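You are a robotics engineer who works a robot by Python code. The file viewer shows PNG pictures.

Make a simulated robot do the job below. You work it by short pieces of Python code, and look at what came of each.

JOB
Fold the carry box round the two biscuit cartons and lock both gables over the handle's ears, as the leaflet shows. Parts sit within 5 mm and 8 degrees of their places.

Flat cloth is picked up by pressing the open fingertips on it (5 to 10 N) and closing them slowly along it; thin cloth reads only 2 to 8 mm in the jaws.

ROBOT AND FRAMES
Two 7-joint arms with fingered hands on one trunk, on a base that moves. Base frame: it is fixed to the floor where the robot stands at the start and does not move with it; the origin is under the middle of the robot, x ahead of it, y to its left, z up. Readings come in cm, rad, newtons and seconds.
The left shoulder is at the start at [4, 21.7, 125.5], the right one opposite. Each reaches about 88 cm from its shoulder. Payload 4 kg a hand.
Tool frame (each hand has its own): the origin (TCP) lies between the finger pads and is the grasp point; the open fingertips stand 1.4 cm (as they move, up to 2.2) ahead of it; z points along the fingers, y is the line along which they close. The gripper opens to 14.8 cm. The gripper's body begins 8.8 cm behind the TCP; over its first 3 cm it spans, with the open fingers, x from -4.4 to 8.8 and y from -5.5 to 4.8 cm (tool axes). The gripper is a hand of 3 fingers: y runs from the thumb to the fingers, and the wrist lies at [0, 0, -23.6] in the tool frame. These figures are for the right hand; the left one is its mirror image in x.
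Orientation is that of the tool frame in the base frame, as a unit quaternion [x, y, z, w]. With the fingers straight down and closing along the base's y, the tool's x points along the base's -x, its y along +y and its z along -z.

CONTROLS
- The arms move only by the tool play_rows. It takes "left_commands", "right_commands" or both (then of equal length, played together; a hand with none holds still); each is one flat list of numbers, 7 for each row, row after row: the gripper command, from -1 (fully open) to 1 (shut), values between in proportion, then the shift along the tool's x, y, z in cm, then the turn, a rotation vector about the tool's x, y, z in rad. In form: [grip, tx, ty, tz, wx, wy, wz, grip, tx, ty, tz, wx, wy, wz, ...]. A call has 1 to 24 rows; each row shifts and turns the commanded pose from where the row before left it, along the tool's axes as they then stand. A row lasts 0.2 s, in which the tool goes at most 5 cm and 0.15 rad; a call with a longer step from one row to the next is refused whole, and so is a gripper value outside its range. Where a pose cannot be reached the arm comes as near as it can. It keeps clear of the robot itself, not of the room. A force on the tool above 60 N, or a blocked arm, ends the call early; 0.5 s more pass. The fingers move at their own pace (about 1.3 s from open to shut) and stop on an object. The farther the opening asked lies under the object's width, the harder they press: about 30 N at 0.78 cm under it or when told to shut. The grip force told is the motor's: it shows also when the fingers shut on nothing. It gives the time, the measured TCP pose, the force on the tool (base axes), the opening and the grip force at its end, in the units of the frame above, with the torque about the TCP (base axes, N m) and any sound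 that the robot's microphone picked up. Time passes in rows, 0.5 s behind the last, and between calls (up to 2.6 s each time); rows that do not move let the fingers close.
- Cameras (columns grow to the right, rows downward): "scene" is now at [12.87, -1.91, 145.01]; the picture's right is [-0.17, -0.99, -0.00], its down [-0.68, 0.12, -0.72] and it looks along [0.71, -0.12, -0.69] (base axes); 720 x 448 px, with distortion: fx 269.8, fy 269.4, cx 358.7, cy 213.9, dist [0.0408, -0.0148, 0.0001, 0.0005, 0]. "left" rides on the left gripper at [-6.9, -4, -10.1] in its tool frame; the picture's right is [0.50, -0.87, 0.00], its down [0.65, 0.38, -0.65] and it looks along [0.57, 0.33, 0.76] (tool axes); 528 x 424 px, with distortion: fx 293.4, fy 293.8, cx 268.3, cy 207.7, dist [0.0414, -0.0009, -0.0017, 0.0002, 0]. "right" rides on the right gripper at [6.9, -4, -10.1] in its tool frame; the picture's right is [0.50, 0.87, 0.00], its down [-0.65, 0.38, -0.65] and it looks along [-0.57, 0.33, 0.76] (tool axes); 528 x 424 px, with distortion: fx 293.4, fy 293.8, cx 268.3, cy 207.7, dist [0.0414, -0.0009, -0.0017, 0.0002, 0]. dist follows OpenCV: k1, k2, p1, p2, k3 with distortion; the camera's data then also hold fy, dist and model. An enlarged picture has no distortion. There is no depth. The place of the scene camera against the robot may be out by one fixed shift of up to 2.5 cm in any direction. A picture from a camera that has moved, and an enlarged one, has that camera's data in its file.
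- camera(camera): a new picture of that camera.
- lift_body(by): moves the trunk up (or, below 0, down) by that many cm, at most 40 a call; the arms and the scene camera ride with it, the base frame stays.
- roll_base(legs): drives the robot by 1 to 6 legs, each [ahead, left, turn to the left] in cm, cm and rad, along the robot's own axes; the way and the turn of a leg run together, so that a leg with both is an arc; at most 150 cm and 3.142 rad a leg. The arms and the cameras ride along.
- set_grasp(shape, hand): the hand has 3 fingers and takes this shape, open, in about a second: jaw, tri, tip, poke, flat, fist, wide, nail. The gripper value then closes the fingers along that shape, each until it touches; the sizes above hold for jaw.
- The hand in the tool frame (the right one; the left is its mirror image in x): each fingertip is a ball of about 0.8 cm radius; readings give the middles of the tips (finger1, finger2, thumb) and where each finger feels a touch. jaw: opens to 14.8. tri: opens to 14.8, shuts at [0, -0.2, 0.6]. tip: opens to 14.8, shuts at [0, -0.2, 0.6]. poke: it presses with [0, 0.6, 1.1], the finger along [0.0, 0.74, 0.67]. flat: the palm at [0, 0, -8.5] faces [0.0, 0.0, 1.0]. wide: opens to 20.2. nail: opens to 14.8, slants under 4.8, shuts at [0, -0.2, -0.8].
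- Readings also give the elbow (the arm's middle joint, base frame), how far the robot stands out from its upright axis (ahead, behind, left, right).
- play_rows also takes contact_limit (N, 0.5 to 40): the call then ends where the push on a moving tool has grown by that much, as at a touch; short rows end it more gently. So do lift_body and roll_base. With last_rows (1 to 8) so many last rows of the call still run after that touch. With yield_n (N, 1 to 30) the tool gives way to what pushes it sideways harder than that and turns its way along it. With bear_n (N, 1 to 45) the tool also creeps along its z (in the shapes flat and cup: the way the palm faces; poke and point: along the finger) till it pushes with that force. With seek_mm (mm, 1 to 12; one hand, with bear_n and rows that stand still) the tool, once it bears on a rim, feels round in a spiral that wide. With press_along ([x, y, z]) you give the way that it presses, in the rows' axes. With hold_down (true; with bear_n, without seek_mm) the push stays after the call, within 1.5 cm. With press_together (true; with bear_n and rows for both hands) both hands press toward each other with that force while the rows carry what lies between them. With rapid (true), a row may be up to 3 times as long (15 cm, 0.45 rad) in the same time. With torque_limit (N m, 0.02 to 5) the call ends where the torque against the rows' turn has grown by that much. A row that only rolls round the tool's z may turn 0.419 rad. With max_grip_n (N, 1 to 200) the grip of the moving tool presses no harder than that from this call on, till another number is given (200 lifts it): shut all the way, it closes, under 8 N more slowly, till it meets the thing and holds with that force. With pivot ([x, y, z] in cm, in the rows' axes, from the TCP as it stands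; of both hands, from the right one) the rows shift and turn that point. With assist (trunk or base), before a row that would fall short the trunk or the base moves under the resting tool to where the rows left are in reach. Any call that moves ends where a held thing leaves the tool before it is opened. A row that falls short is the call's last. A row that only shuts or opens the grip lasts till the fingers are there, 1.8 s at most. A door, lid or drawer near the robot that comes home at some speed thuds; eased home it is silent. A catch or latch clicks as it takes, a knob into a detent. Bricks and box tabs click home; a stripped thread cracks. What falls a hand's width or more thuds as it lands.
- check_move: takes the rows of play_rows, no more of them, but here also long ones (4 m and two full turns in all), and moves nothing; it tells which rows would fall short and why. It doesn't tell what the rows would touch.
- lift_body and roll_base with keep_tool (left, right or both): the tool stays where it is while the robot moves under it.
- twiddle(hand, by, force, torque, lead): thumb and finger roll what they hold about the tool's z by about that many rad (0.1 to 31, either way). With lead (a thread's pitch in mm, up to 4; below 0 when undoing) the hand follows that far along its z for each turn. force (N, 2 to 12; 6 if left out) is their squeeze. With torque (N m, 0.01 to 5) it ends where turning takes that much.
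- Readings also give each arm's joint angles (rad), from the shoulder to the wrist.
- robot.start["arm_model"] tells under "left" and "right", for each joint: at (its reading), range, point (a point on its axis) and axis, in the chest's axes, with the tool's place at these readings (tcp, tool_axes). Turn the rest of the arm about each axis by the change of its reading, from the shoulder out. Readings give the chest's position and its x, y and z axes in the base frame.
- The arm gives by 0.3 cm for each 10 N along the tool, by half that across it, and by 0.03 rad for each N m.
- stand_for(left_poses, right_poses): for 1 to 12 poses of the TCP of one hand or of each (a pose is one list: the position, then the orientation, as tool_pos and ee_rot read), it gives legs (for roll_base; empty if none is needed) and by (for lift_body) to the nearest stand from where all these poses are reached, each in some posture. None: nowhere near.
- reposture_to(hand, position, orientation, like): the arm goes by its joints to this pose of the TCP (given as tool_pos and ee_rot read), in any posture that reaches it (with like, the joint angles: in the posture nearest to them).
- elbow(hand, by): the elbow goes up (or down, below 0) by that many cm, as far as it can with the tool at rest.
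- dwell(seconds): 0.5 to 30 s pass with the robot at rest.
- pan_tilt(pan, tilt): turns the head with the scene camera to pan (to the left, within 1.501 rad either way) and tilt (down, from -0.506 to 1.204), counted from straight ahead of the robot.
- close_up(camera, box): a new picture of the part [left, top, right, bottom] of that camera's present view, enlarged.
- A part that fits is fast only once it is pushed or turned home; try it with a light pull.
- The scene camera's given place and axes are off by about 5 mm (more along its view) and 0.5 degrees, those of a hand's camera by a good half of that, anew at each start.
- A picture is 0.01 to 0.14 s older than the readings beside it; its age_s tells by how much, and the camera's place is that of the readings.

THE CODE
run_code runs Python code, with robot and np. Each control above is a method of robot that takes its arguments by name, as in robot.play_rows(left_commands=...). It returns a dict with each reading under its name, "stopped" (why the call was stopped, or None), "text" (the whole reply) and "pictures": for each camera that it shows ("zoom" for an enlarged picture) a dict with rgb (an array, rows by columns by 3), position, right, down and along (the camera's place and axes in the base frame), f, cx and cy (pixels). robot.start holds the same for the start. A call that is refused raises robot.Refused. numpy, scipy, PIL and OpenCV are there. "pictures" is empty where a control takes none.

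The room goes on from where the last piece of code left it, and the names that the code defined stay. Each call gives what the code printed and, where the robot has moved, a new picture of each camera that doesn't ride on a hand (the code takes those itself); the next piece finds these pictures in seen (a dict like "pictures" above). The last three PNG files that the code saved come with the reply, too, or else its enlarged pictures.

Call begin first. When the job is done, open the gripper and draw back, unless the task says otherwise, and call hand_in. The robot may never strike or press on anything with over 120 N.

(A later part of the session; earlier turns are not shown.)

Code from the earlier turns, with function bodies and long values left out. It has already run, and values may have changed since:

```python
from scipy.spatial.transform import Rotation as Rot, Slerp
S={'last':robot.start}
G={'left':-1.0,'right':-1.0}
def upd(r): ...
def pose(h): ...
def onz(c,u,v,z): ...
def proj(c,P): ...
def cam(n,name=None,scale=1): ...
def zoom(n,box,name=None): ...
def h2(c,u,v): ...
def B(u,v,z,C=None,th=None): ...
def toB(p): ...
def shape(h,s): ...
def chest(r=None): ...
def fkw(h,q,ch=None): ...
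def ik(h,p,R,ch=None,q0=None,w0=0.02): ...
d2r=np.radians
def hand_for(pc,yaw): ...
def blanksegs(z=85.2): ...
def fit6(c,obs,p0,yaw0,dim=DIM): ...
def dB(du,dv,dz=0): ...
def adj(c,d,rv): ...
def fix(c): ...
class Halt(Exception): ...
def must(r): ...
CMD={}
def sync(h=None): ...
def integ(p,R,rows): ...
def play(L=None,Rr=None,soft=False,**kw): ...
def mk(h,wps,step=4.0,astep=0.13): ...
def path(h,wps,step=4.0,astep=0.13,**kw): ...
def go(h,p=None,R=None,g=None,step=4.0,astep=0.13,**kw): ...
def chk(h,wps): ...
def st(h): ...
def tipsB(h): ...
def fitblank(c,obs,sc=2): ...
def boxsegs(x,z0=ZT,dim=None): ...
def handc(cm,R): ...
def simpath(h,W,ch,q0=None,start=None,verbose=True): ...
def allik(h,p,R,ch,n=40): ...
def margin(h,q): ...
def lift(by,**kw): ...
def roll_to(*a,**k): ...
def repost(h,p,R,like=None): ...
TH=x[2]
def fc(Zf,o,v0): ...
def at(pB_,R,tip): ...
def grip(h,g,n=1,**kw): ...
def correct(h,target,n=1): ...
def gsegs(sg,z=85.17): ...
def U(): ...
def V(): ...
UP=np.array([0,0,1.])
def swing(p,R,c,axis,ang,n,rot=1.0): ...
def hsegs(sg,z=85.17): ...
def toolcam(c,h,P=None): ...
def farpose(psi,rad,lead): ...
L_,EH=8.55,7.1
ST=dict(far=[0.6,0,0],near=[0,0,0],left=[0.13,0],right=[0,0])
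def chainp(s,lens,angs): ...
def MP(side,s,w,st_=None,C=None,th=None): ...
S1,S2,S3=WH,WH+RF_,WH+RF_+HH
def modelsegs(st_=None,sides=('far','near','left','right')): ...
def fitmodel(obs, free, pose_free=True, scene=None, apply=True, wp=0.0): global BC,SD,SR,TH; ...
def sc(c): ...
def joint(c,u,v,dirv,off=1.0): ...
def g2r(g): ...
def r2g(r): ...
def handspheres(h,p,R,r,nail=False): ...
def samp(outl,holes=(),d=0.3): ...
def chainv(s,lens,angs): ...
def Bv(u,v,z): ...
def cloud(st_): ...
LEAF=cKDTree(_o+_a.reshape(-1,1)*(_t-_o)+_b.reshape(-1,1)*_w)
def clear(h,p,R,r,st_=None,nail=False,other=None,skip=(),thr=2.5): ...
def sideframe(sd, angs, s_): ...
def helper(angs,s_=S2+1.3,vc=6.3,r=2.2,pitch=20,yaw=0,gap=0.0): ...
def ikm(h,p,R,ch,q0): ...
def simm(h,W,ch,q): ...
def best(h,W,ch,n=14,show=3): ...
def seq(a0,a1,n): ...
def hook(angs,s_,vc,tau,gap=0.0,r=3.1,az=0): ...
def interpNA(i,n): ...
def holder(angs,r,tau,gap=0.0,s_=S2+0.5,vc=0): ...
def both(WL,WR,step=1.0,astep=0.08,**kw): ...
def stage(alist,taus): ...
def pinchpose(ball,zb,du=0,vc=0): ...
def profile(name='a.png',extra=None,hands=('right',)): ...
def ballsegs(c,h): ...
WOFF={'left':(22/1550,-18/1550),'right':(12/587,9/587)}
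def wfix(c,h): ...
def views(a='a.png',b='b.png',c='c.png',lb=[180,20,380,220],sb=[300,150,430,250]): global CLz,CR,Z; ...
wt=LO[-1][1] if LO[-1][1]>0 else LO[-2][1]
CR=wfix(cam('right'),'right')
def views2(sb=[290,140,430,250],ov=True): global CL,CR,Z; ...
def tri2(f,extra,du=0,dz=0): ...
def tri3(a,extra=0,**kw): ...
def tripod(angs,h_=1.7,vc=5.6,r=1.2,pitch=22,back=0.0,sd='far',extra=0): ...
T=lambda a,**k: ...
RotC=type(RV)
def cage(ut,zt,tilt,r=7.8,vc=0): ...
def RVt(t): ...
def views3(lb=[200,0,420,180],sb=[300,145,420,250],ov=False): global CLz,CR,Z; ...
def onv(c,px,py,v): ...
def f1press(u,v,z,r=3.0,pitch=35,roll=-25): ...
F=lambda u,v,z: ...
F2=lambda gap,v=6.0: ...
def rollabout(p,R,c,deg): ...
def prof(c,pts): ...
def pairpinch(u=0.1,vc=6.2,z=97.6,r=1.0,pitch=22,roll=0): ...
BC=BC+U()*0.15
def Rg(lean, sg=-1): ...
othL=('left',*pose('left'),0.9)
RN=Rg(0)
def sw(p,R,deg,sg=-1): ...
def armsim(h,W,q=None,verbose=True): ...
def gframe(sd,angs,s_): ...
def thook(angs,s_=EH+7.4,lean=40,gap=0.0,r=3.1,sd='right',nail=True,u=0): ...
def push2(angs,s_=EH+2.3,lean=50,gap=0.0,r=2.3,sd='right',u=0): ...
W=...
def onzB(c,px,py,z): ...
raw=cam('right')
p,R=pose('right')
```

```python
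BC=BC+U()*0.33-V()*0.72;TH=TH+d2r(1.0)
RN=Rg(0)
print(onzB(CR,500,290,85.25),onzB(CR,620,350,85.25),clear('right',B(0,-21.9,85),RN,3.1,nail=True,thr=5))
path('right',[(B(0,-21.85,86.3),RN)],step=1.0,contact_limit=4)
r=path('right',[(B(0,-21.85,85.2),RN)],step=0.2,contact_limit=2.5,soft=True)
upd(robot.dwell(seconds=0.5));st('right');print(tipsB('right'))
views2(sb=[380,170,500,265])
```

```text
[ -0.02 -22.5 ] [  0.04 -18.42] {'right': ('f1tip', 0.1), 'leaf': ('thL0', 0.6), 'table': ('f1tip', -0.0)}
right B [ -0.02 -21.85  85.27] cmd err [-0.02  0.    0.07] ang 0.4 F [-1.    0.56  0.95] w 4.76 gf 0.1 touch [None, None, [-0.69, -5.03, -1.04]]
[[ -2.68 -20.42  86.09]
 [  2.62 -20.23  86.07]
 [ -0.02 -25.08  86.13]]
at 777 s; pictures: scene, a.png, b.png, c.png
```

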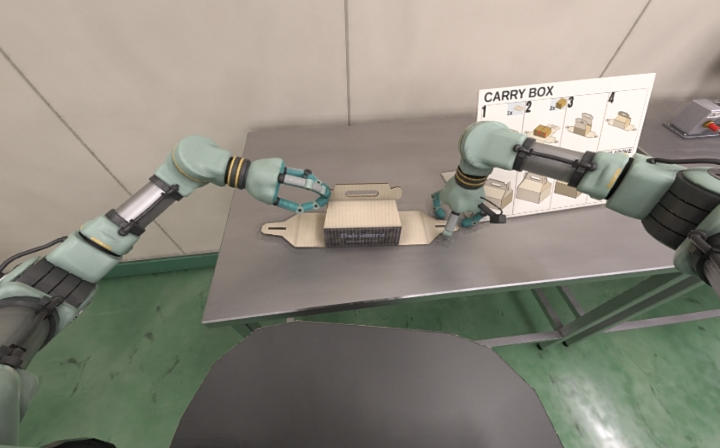

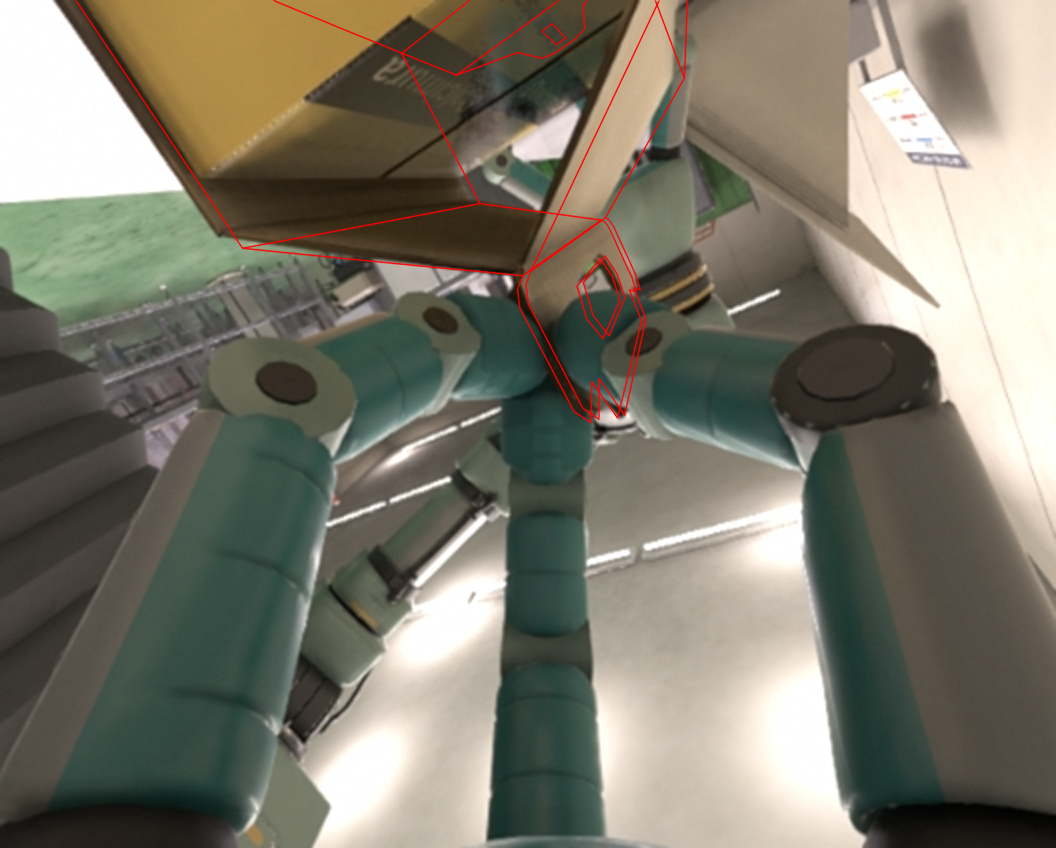

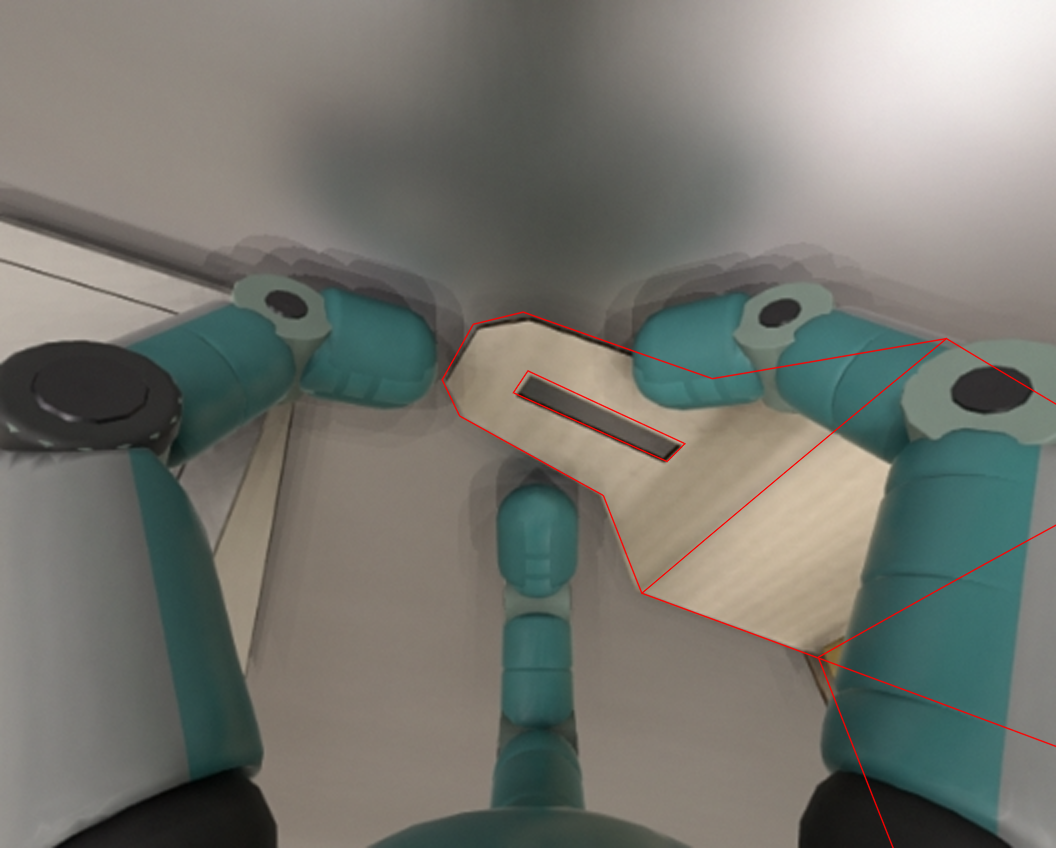

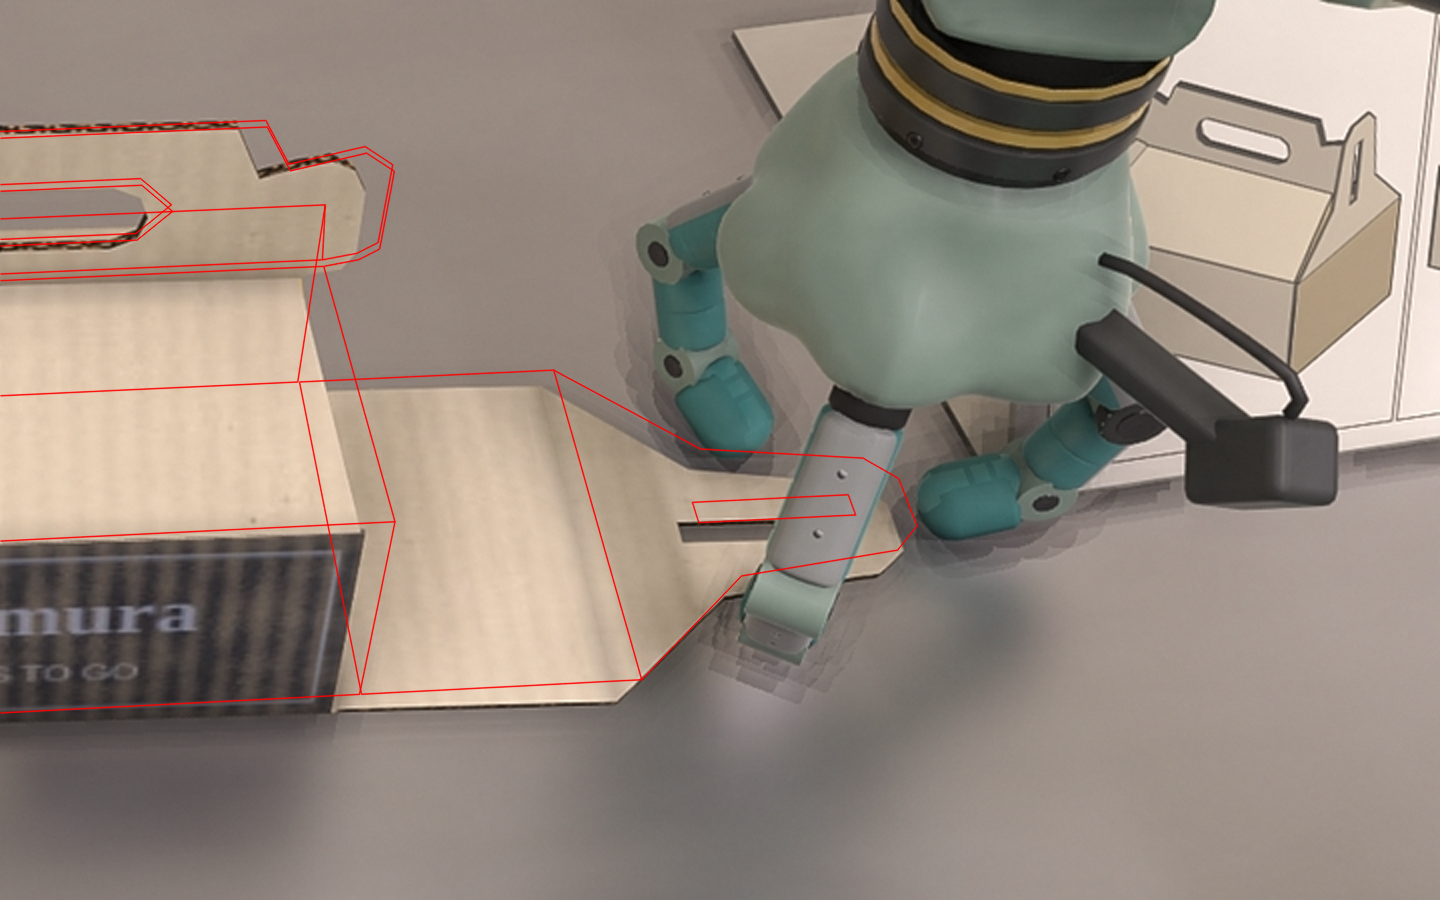

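```python
path('right',[(B(-0.15,-21.7,85.8),RN)],step=0.3)
path('right',[(B(-0.45,-21.65,85.8),RN*RotC.from_rotvec([0,0,d2r(0)]),0.31)],step=0.3);grip('right',0.31,2)
path('right',[(B(-0.4,-21.65,85.15),RN)],step=0.2,contact_limit=2.5,soft=True)
upd(robot.dwell(seconds=0.5));st('right');print(tipsB('right'))
CR=wfix(cam('right','b.png',2),'right');zoom('scene',[430,190,490,240],'c.png');
```

```text
right B [ -0.31 -21.51  85.19] cmd err [0.09 0.14 0.04] ang 0.1 F [ 0.58 -0.07  2.31] w 5.03 gf 0.0 touch [None, [-2.62, 1.57, 0.1], None]
[[ -3.19 -19.87  85.82]
 [  2.64 -19.78  85.83]
 [ -0.35 -24.92  85.89]]
at 781 s; pictures: scene, b.png, c.png
```

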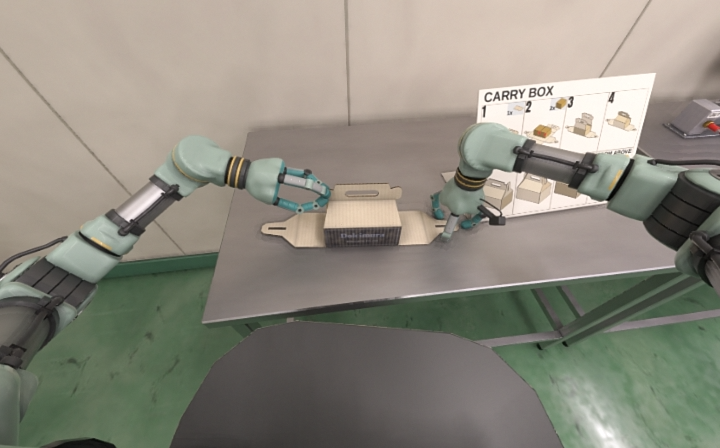

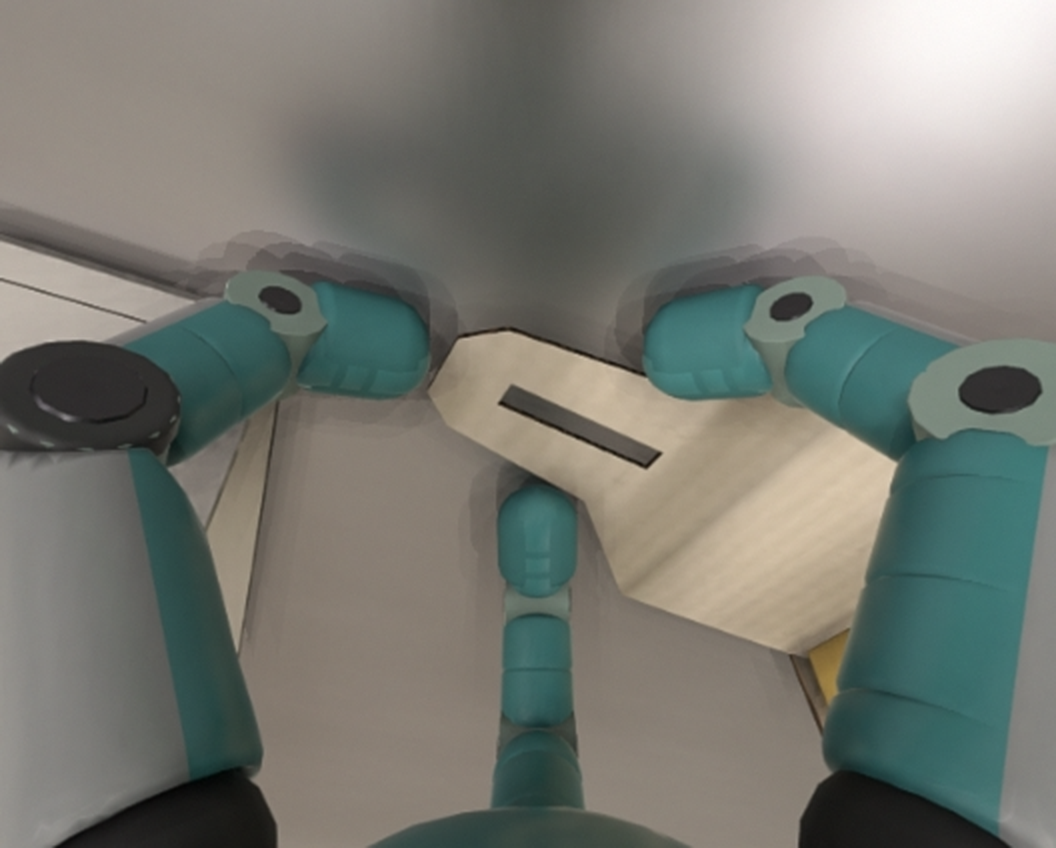

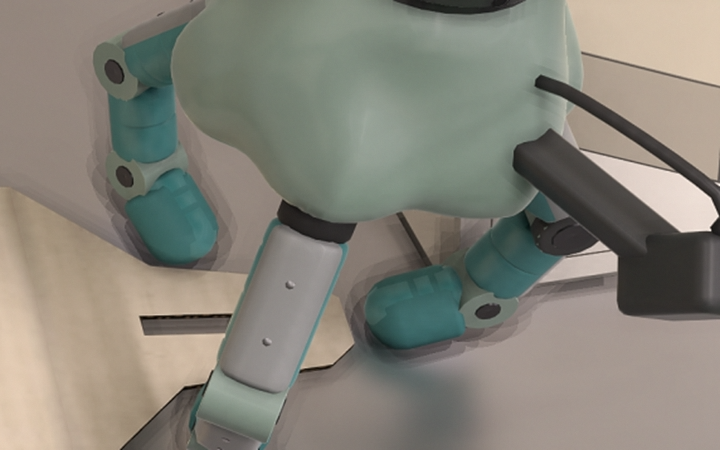

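```python
grip('right',G['right'],2,bear_n=3)
grip('right',1.0,6,bear_n=3,max_grip_n=5)
upd(robot.dwell(seconds=0.8));st('right');print(tipsB('right'));st('left')
CR=wfix(cam('right','b.png',2),'right');zoom('scene',[430,190,490,240],'c.png');
```

```text
right B [ -0.39 -21.6   84.88] cmd err [-0.    0.01 -0.01] ang 0.2 F [-0.27 -3.33  3.12] w 3.87 gf 5.6 touch [[1.6, 1.3, -0.12], [-2.19, 1.6, -0.18], [0.07, -2.1, -0.1]]
[[ -2.46 -20.47  85.77]
 [  2.28 -20.17  85.72]
 [ -0.39 -24.23  85.62]]
left B [-0.53  8.31 97.66] cmd err [-0.25  0.03 -0.11] ang 0.4 F [0.19 1.43 1.52] w 1.44 gf 16.4 touch [[-0.53, -0.08, 0.26], [0.44, -0.26, 0.38], [-0.03, -0.59, 0.31]]
at 784 s; pictures: scene, b.png, c.png
```

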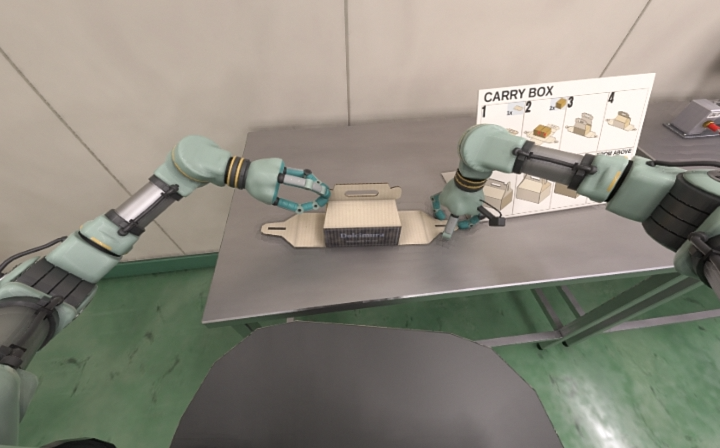

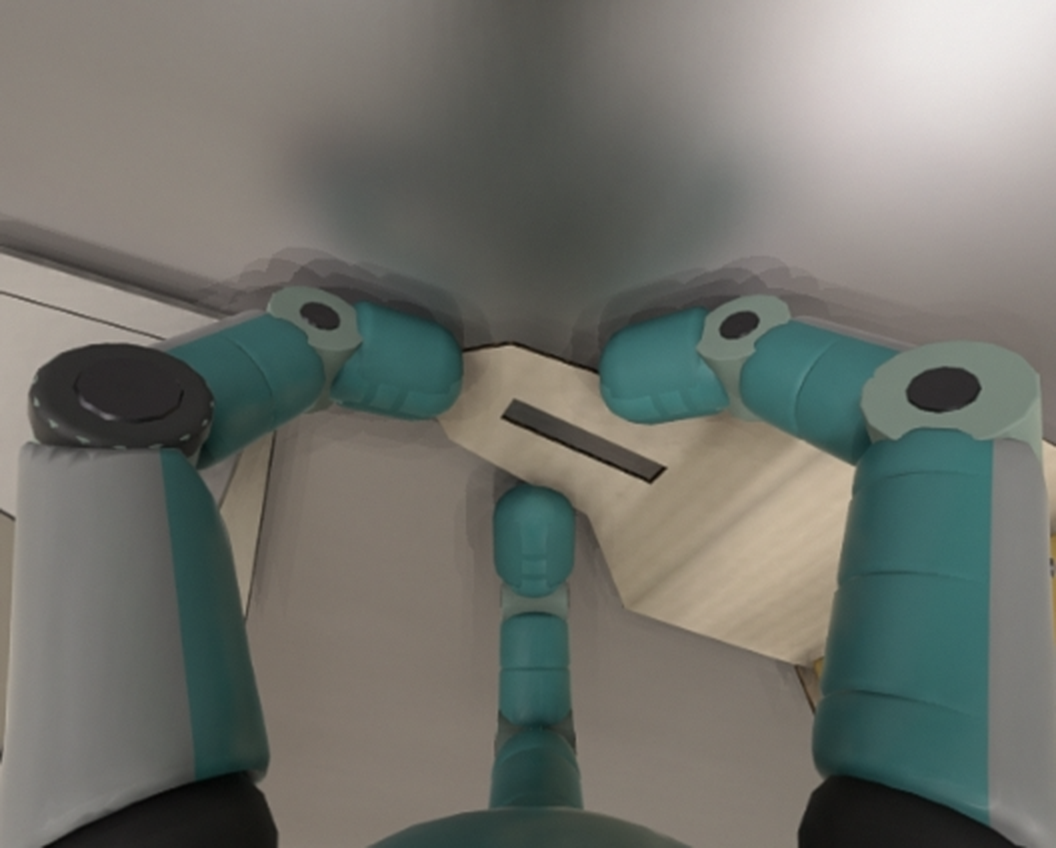

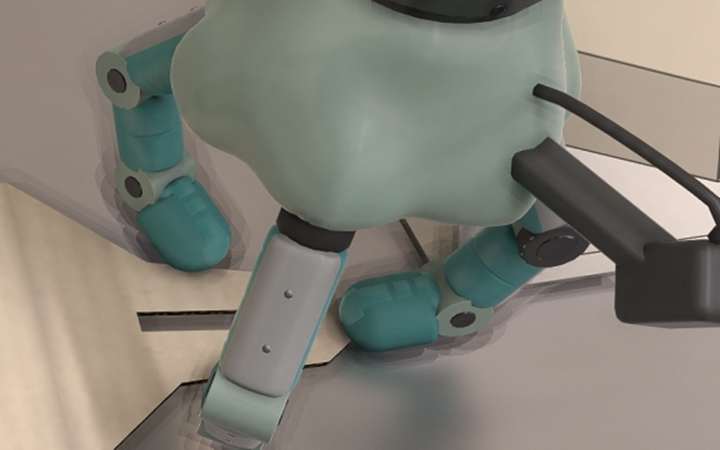

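```python
pG,RG=CMD['right'];pG=pG+UP*0.1-V()*0.05
path('right',[sw(pG,RG,a) for a in np.linspace(1.5,15,10)],max_grip_n=6)
upd(robot.dwell(seconds=0.5));st('right');st('left')
ST['right']=[d2r(15),0]
views2(sb=[370,160,500,265])
```

```text
right B [ -0.29 -21.19  88.33] cmd err [ 0.09  0.07 -0.06] ang 0.4 F [ 0.06 -1.61 -0.11] w 3.73 gf 4.8 touch [[1.6, 1.3, -0.11], [-2.28, 1.59, -0.1], [-0.01, -2.05, -0.05]]
left B [-0.52  8.35 97.66] cmd err [-0.24  0.07 -0.11] ang 0.4 F [0.28 1.79 1.83] w 1.45 gf 15.8 touch [[-0.48, -0.07, 0.27], [0.5, -0.19, 0.39], [0.07, -0.54, 0.29]]
at 787 s; pictures: scene, a.png, b.png, c.png
```

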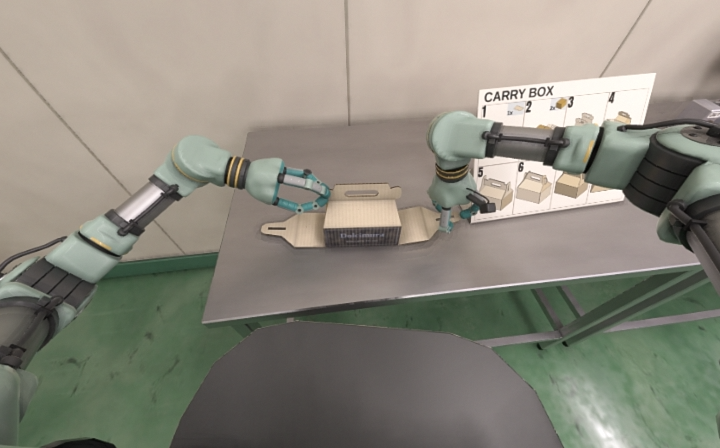

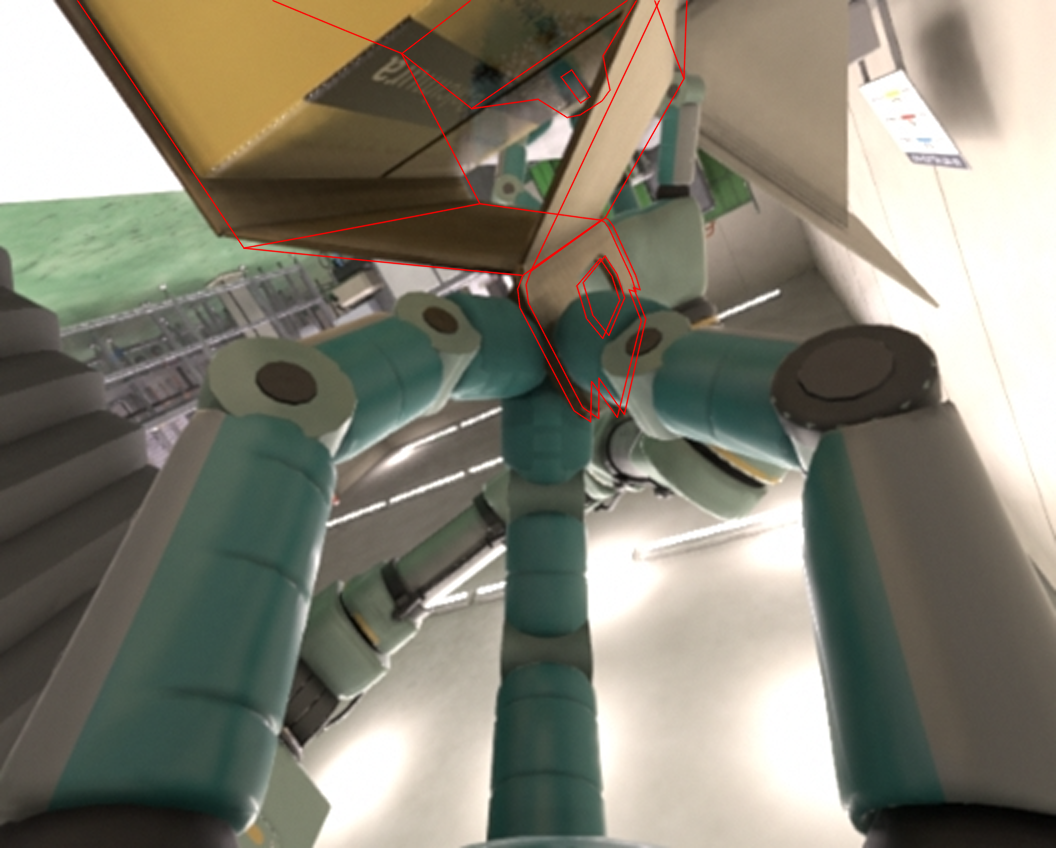

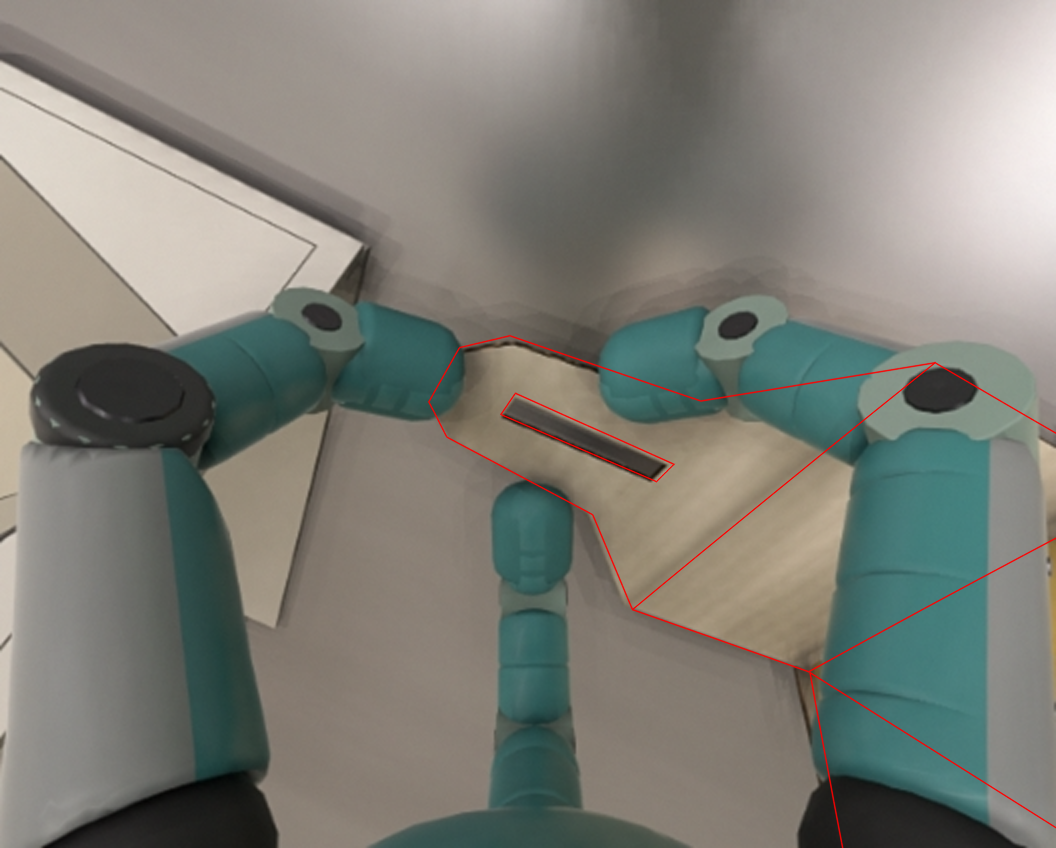

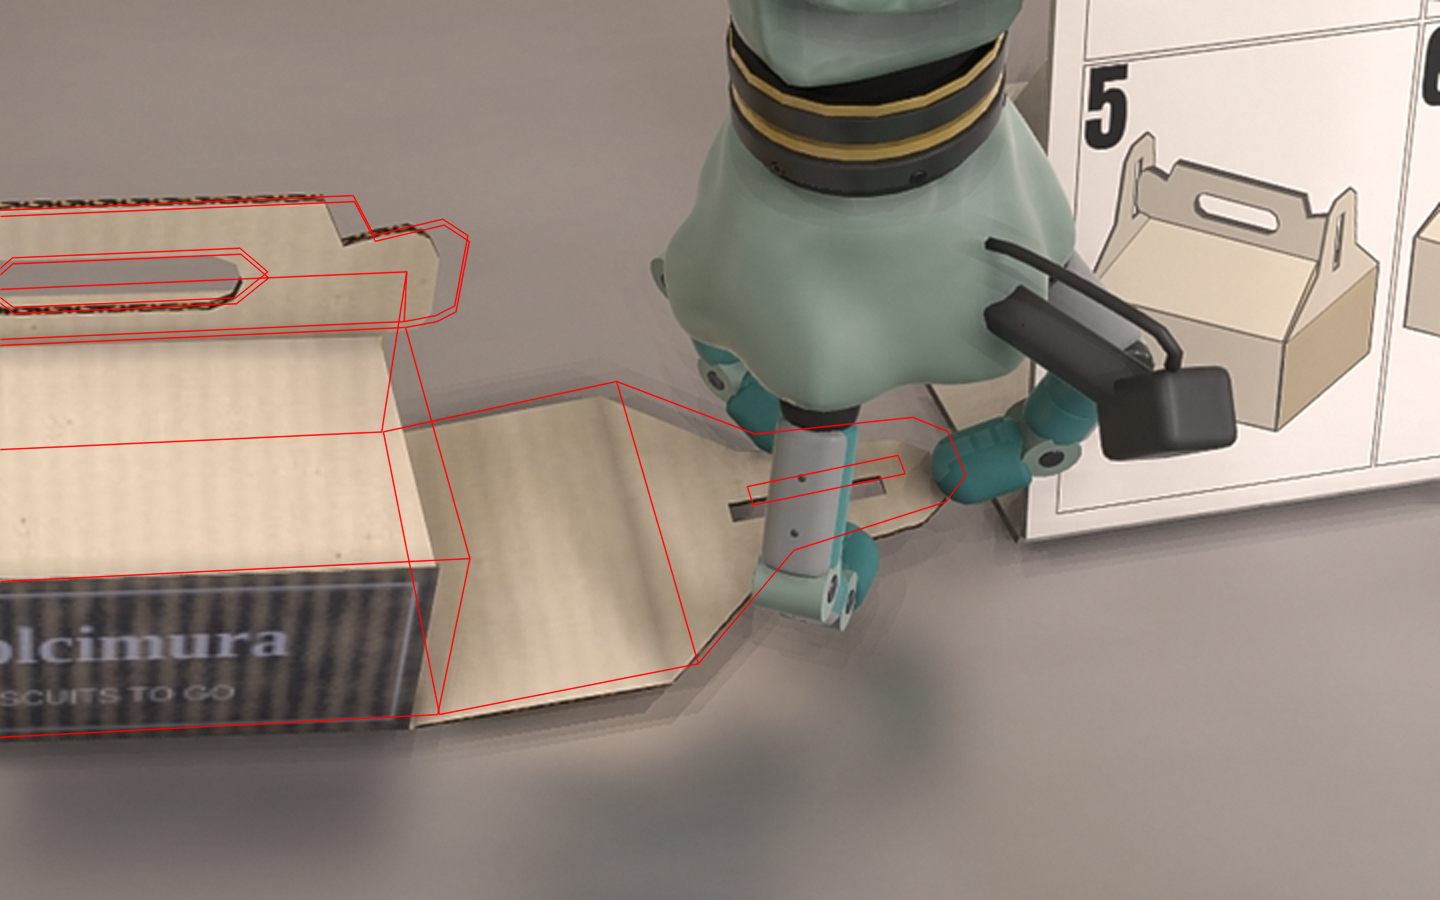

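```python
def sw2(a,b): return sw(pG,RG,a)[0],sw(pG,RG,b)[1]
othL=('left',*pose('left'),0.9)
st_=dict(ST);st_['right']=[d2r(48),d2r(-13)]
c=clear('right',*sw2(42,35),2.7,st_,nail=True,other=othL,thr=4);print(c)
assert min(c.get('far',(0,9))[1],c.get('near',(0,9))[1])>1.2
path('right',[sw2(15+27*k,15+20*k) for k in np.linspace(0.07,1,14)])
upd(robot.dwell(seconds=0.5));st('right');st('left')
Z=zoom('scene',[350,150,490,262],'a.png')
path('right',[sw2(42-21*k,35-14*k) for k in np.linspace(0.1,1,10)])
upd(robot.dwell(seconds=0.5));st('right')
CR=wfix(cam('right','b.png',2),'right')
```

```text
{'far': ('body', 2.0), 'near': ('body', 2.1), 'right': ('f2tip', -0.2)}
right B [ -0.43 -18.28  93.85] cmd err [-0.05  0.12  0.04] ang 0.3 F [-0.15 -1.08 -0.62] w 3.72 gf 5.5 touch [[1.61, 1.37, -0.13], [-2.19, 1.59, -0.11], [-0.14, -2.05, -0.21]]
left B [-0.52  8.37 97.65] cmd err [-0.24  0.09 -0.12] ang 0.5 F [-0.3   1.51  2.61] w 1.45 gf 16.6 touch [[-0.43, -0.09, 0.28], [0.54, -0.24, 0.43], [0.0, -0.55, 0.3]]
right B [ -0.36 -20.92  89.41] cmd err [ 0.03 -0.07 -0.29] ang 0.1 F [ 0.6  -3.27  0.88] w 3.71 gf 4.9 touch [[1.57, 1.09, -0.36], [-2.14, 1.47, -0.23], [0.0, -2.02, -0.09]]
at 794 s; pictures: scene, a.png, b.png
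```

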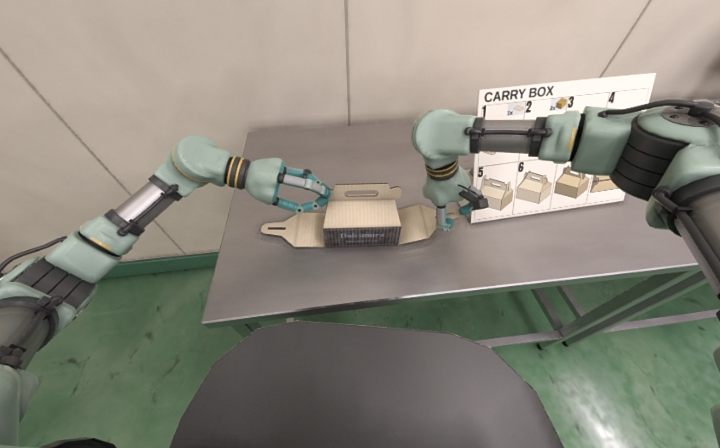

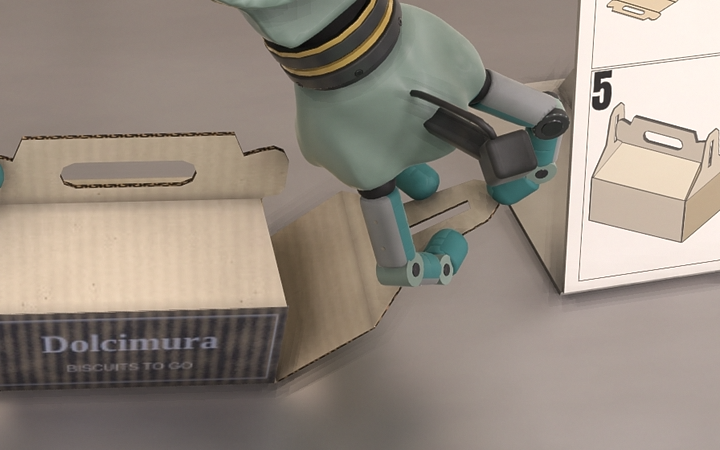

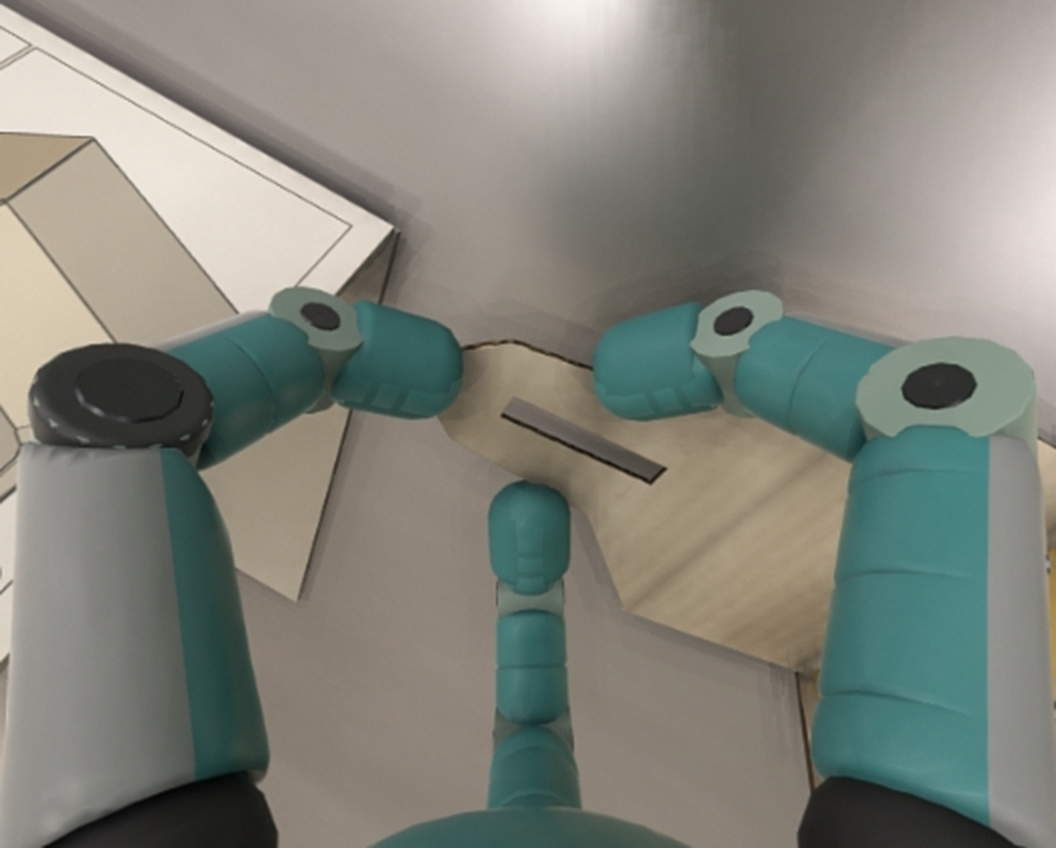

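```python
grip('right',0.3,3)
p,R=CMD['right']
path('right',[(p-R.apply([0,0,3.5]),R)],step=1.0)
path('right',[(B(-0.4,-22.5,95),Rg(15))],step=1.0)
upd(robot.dwell(seconds=0.5));st('right');st('left')
ST['right']=[d2r(20),0]
views2(sb=[350,150,490,262])
```

```text
right B [ -0.26 -22.45  94.9 ] cmd err [ 0.14  0.05 -0.1 ] ang 0.1 F [-0.04  0.21 -0.36] w 5.17 gf 0.2 touch None
left B [-0.38  8.39 97.68] cmd err [-0.09  0.1  -0.09] ang 0.3 F [-0.56  0.68  1.89] w 1.45 gf 15.7 touch [[-0.59, -0.11, 0.28], [0.51, -0.19, 0.4], [-0.01, -0.51, 0.29]]
at 799 s; pictures: scene, a.png, b.png, c.png
```

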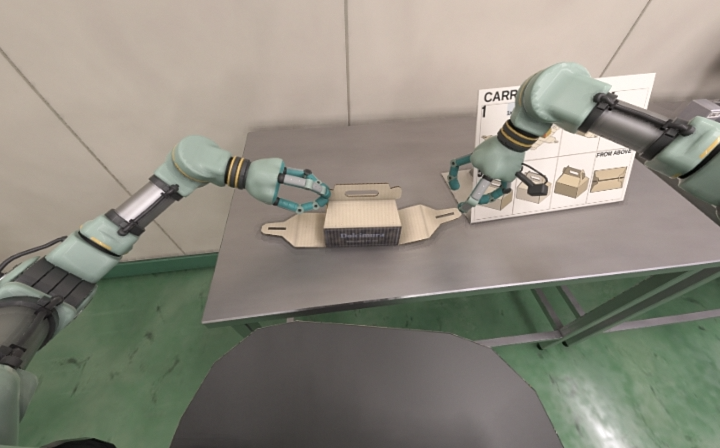

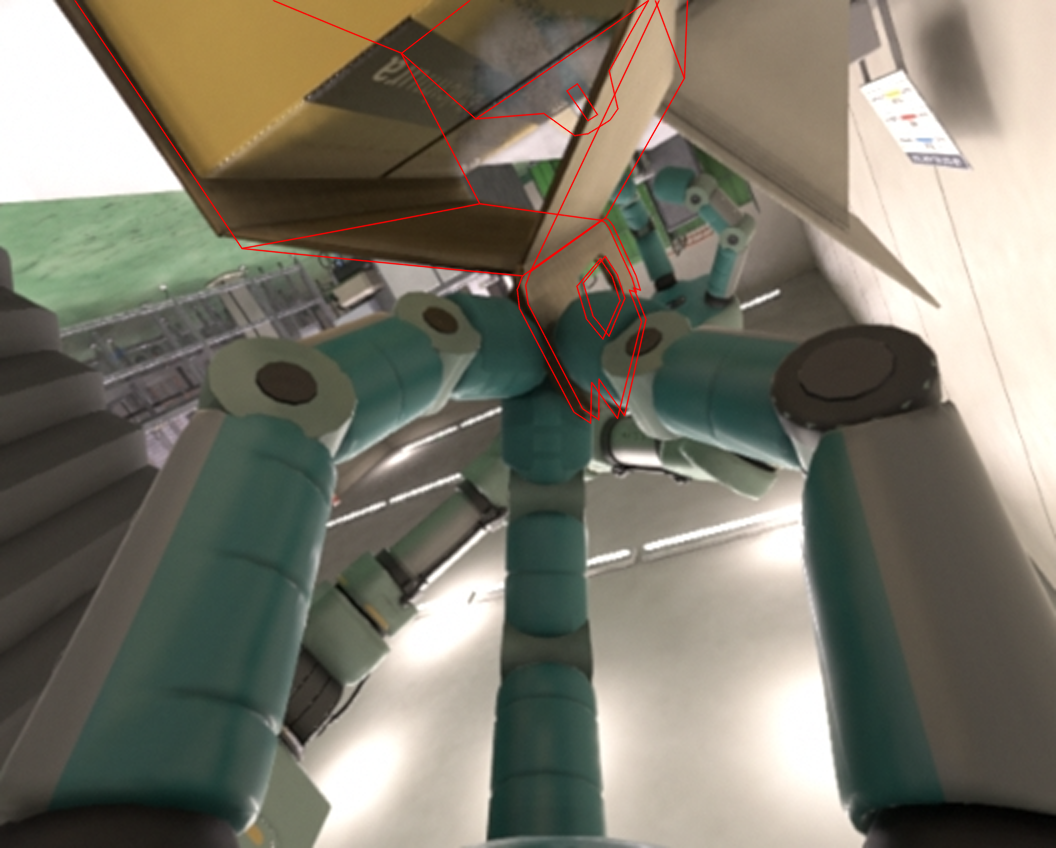

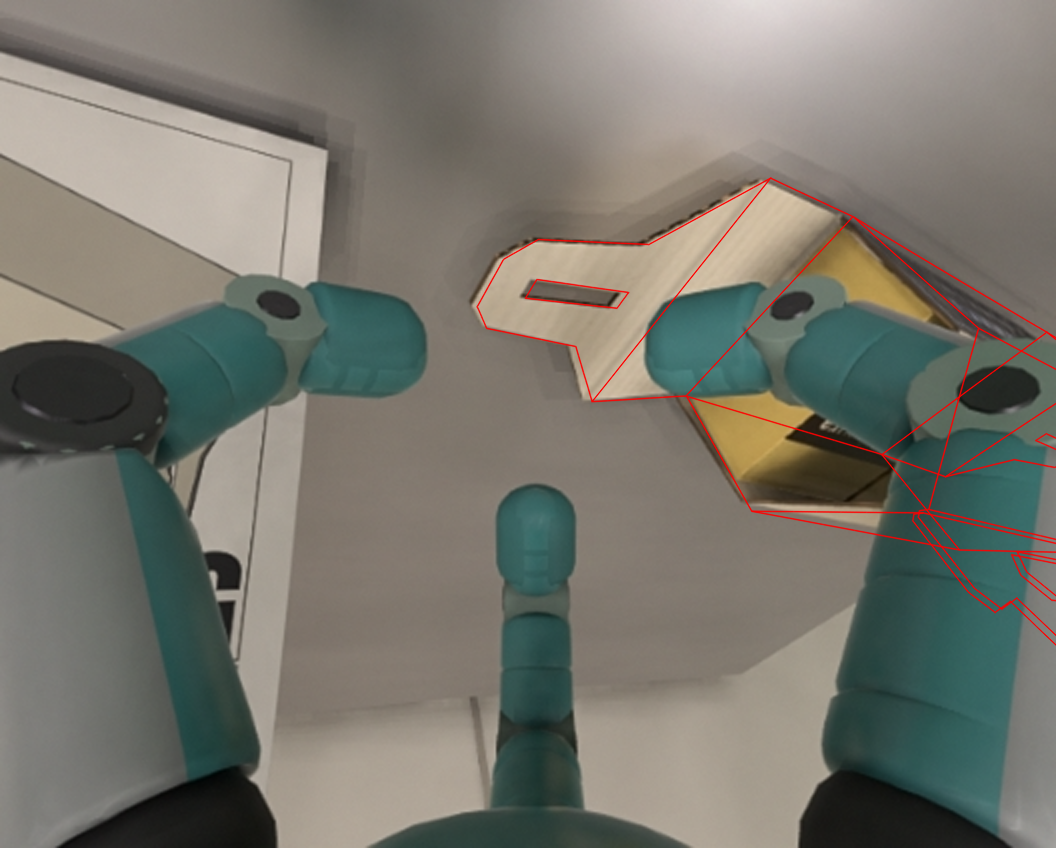

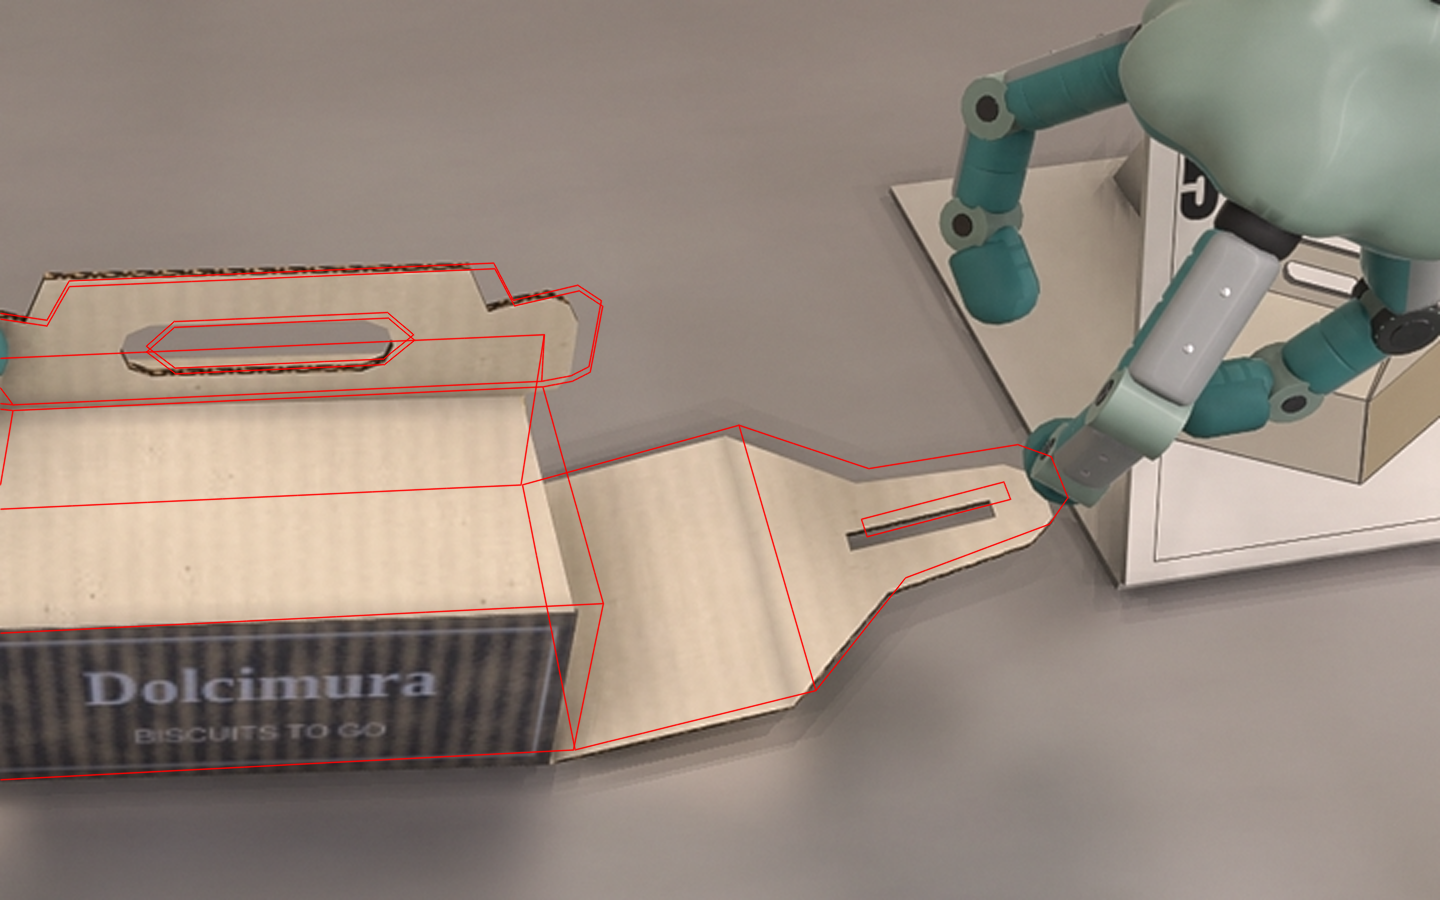

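```python
Zs=sc(Z)
obs=[(Zs,'near',0,-8.5,552,763),(Zs,'near',S1,-8.45,578,608),(Zs,'near',S2,-7.2,524,395),(Zs,'right',EH,5.16,724,436),(Zs,'right',EH,-5.16,793,705),(Zs,'right',EH+2.68,0.34,846,534),(Zs,'right',EH+6.89,0.34,990,501),(Zs,'near',S3,-wt,471,268),(Zs,'near',S3,wt,46,276),
(CR,'right',EH,-5.16,766,179),(CR,'right',EH,5.16,585,402),(CR,'right',EH+6.89,0.34,521,296),(CR,'right',EH+2.68,-0.34,620,291),(CR,'right',0,-5.16,843,217)]
s=fitmodel(obs,[('right',0),('right',1)],pose_free=False,scene=True)
RS=ST['right']
Wk=[thook(RS,s_=17.2,gap=-2.5,u=-0.4),thook(RS,s_=17.0,gap=0.6,u=-0.4),thook(RS,s_=14.1,gap=0.5,u=-0.3)]
for p,R in Wk: print(toB(p),clear('right',p,R,3.3,nail=True,thr=3))
assert all(clear('right',p,R,3.3,nail=True,thr=3).get('leaf',(0,9))[1]>1.0 for p,R in Wk)
assert chk('right',Wk)
path('right',[(*Wk[0],0.36)],step=1.5,astep=0.08)
path('right',Wk[1:],step=0.6,contact_limit=2.5)
upd(robot.dwell(seconds=0.5));st('right');print(tipsB('right'))
views2(sb=[350,150,490,262])
```

```text
dpose [ 0. -0.] 0.0 TH -2.56 {'far': [90.5, 56.0, -56.5], 'near': [90.5, 56.0, -56.5], 'left': [3.3, 0.0], 'right': [19.4, -0.1]} res 4.7 ('scene', array([-0.95,  0.44, -2.19]), array([-0.62,  0.46, -0.5 ]))
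[ -0.4  -21.37  93.73] {'right': ('thtip', 1.5)}
[ -0.4  -22.2   90.73] {'right': ('thtip', 1.4), 'leaf': ('thL0', 1.9)}
[ -0.3  -19.43  89.87] {'right': ('thtip', 0.6), 'leaf': ('thL1', 1.8), 'table': ('thL0', 2.2)}
every row is in reach
right B [ -0.3  -19.43  89.87] cmd err [-0.  0. -0.] ang 0.3 F [-0.37  0.05  0.47] w 4.84 gf 0.2 touch None
[[ -3.16 -18.7   91.57]
 [  2.52 -18.69  91.5 ]
 [ -0.31 -22.32  88.38]]
at 804 s; pictures: scene, a.png, b.png, c.png
```

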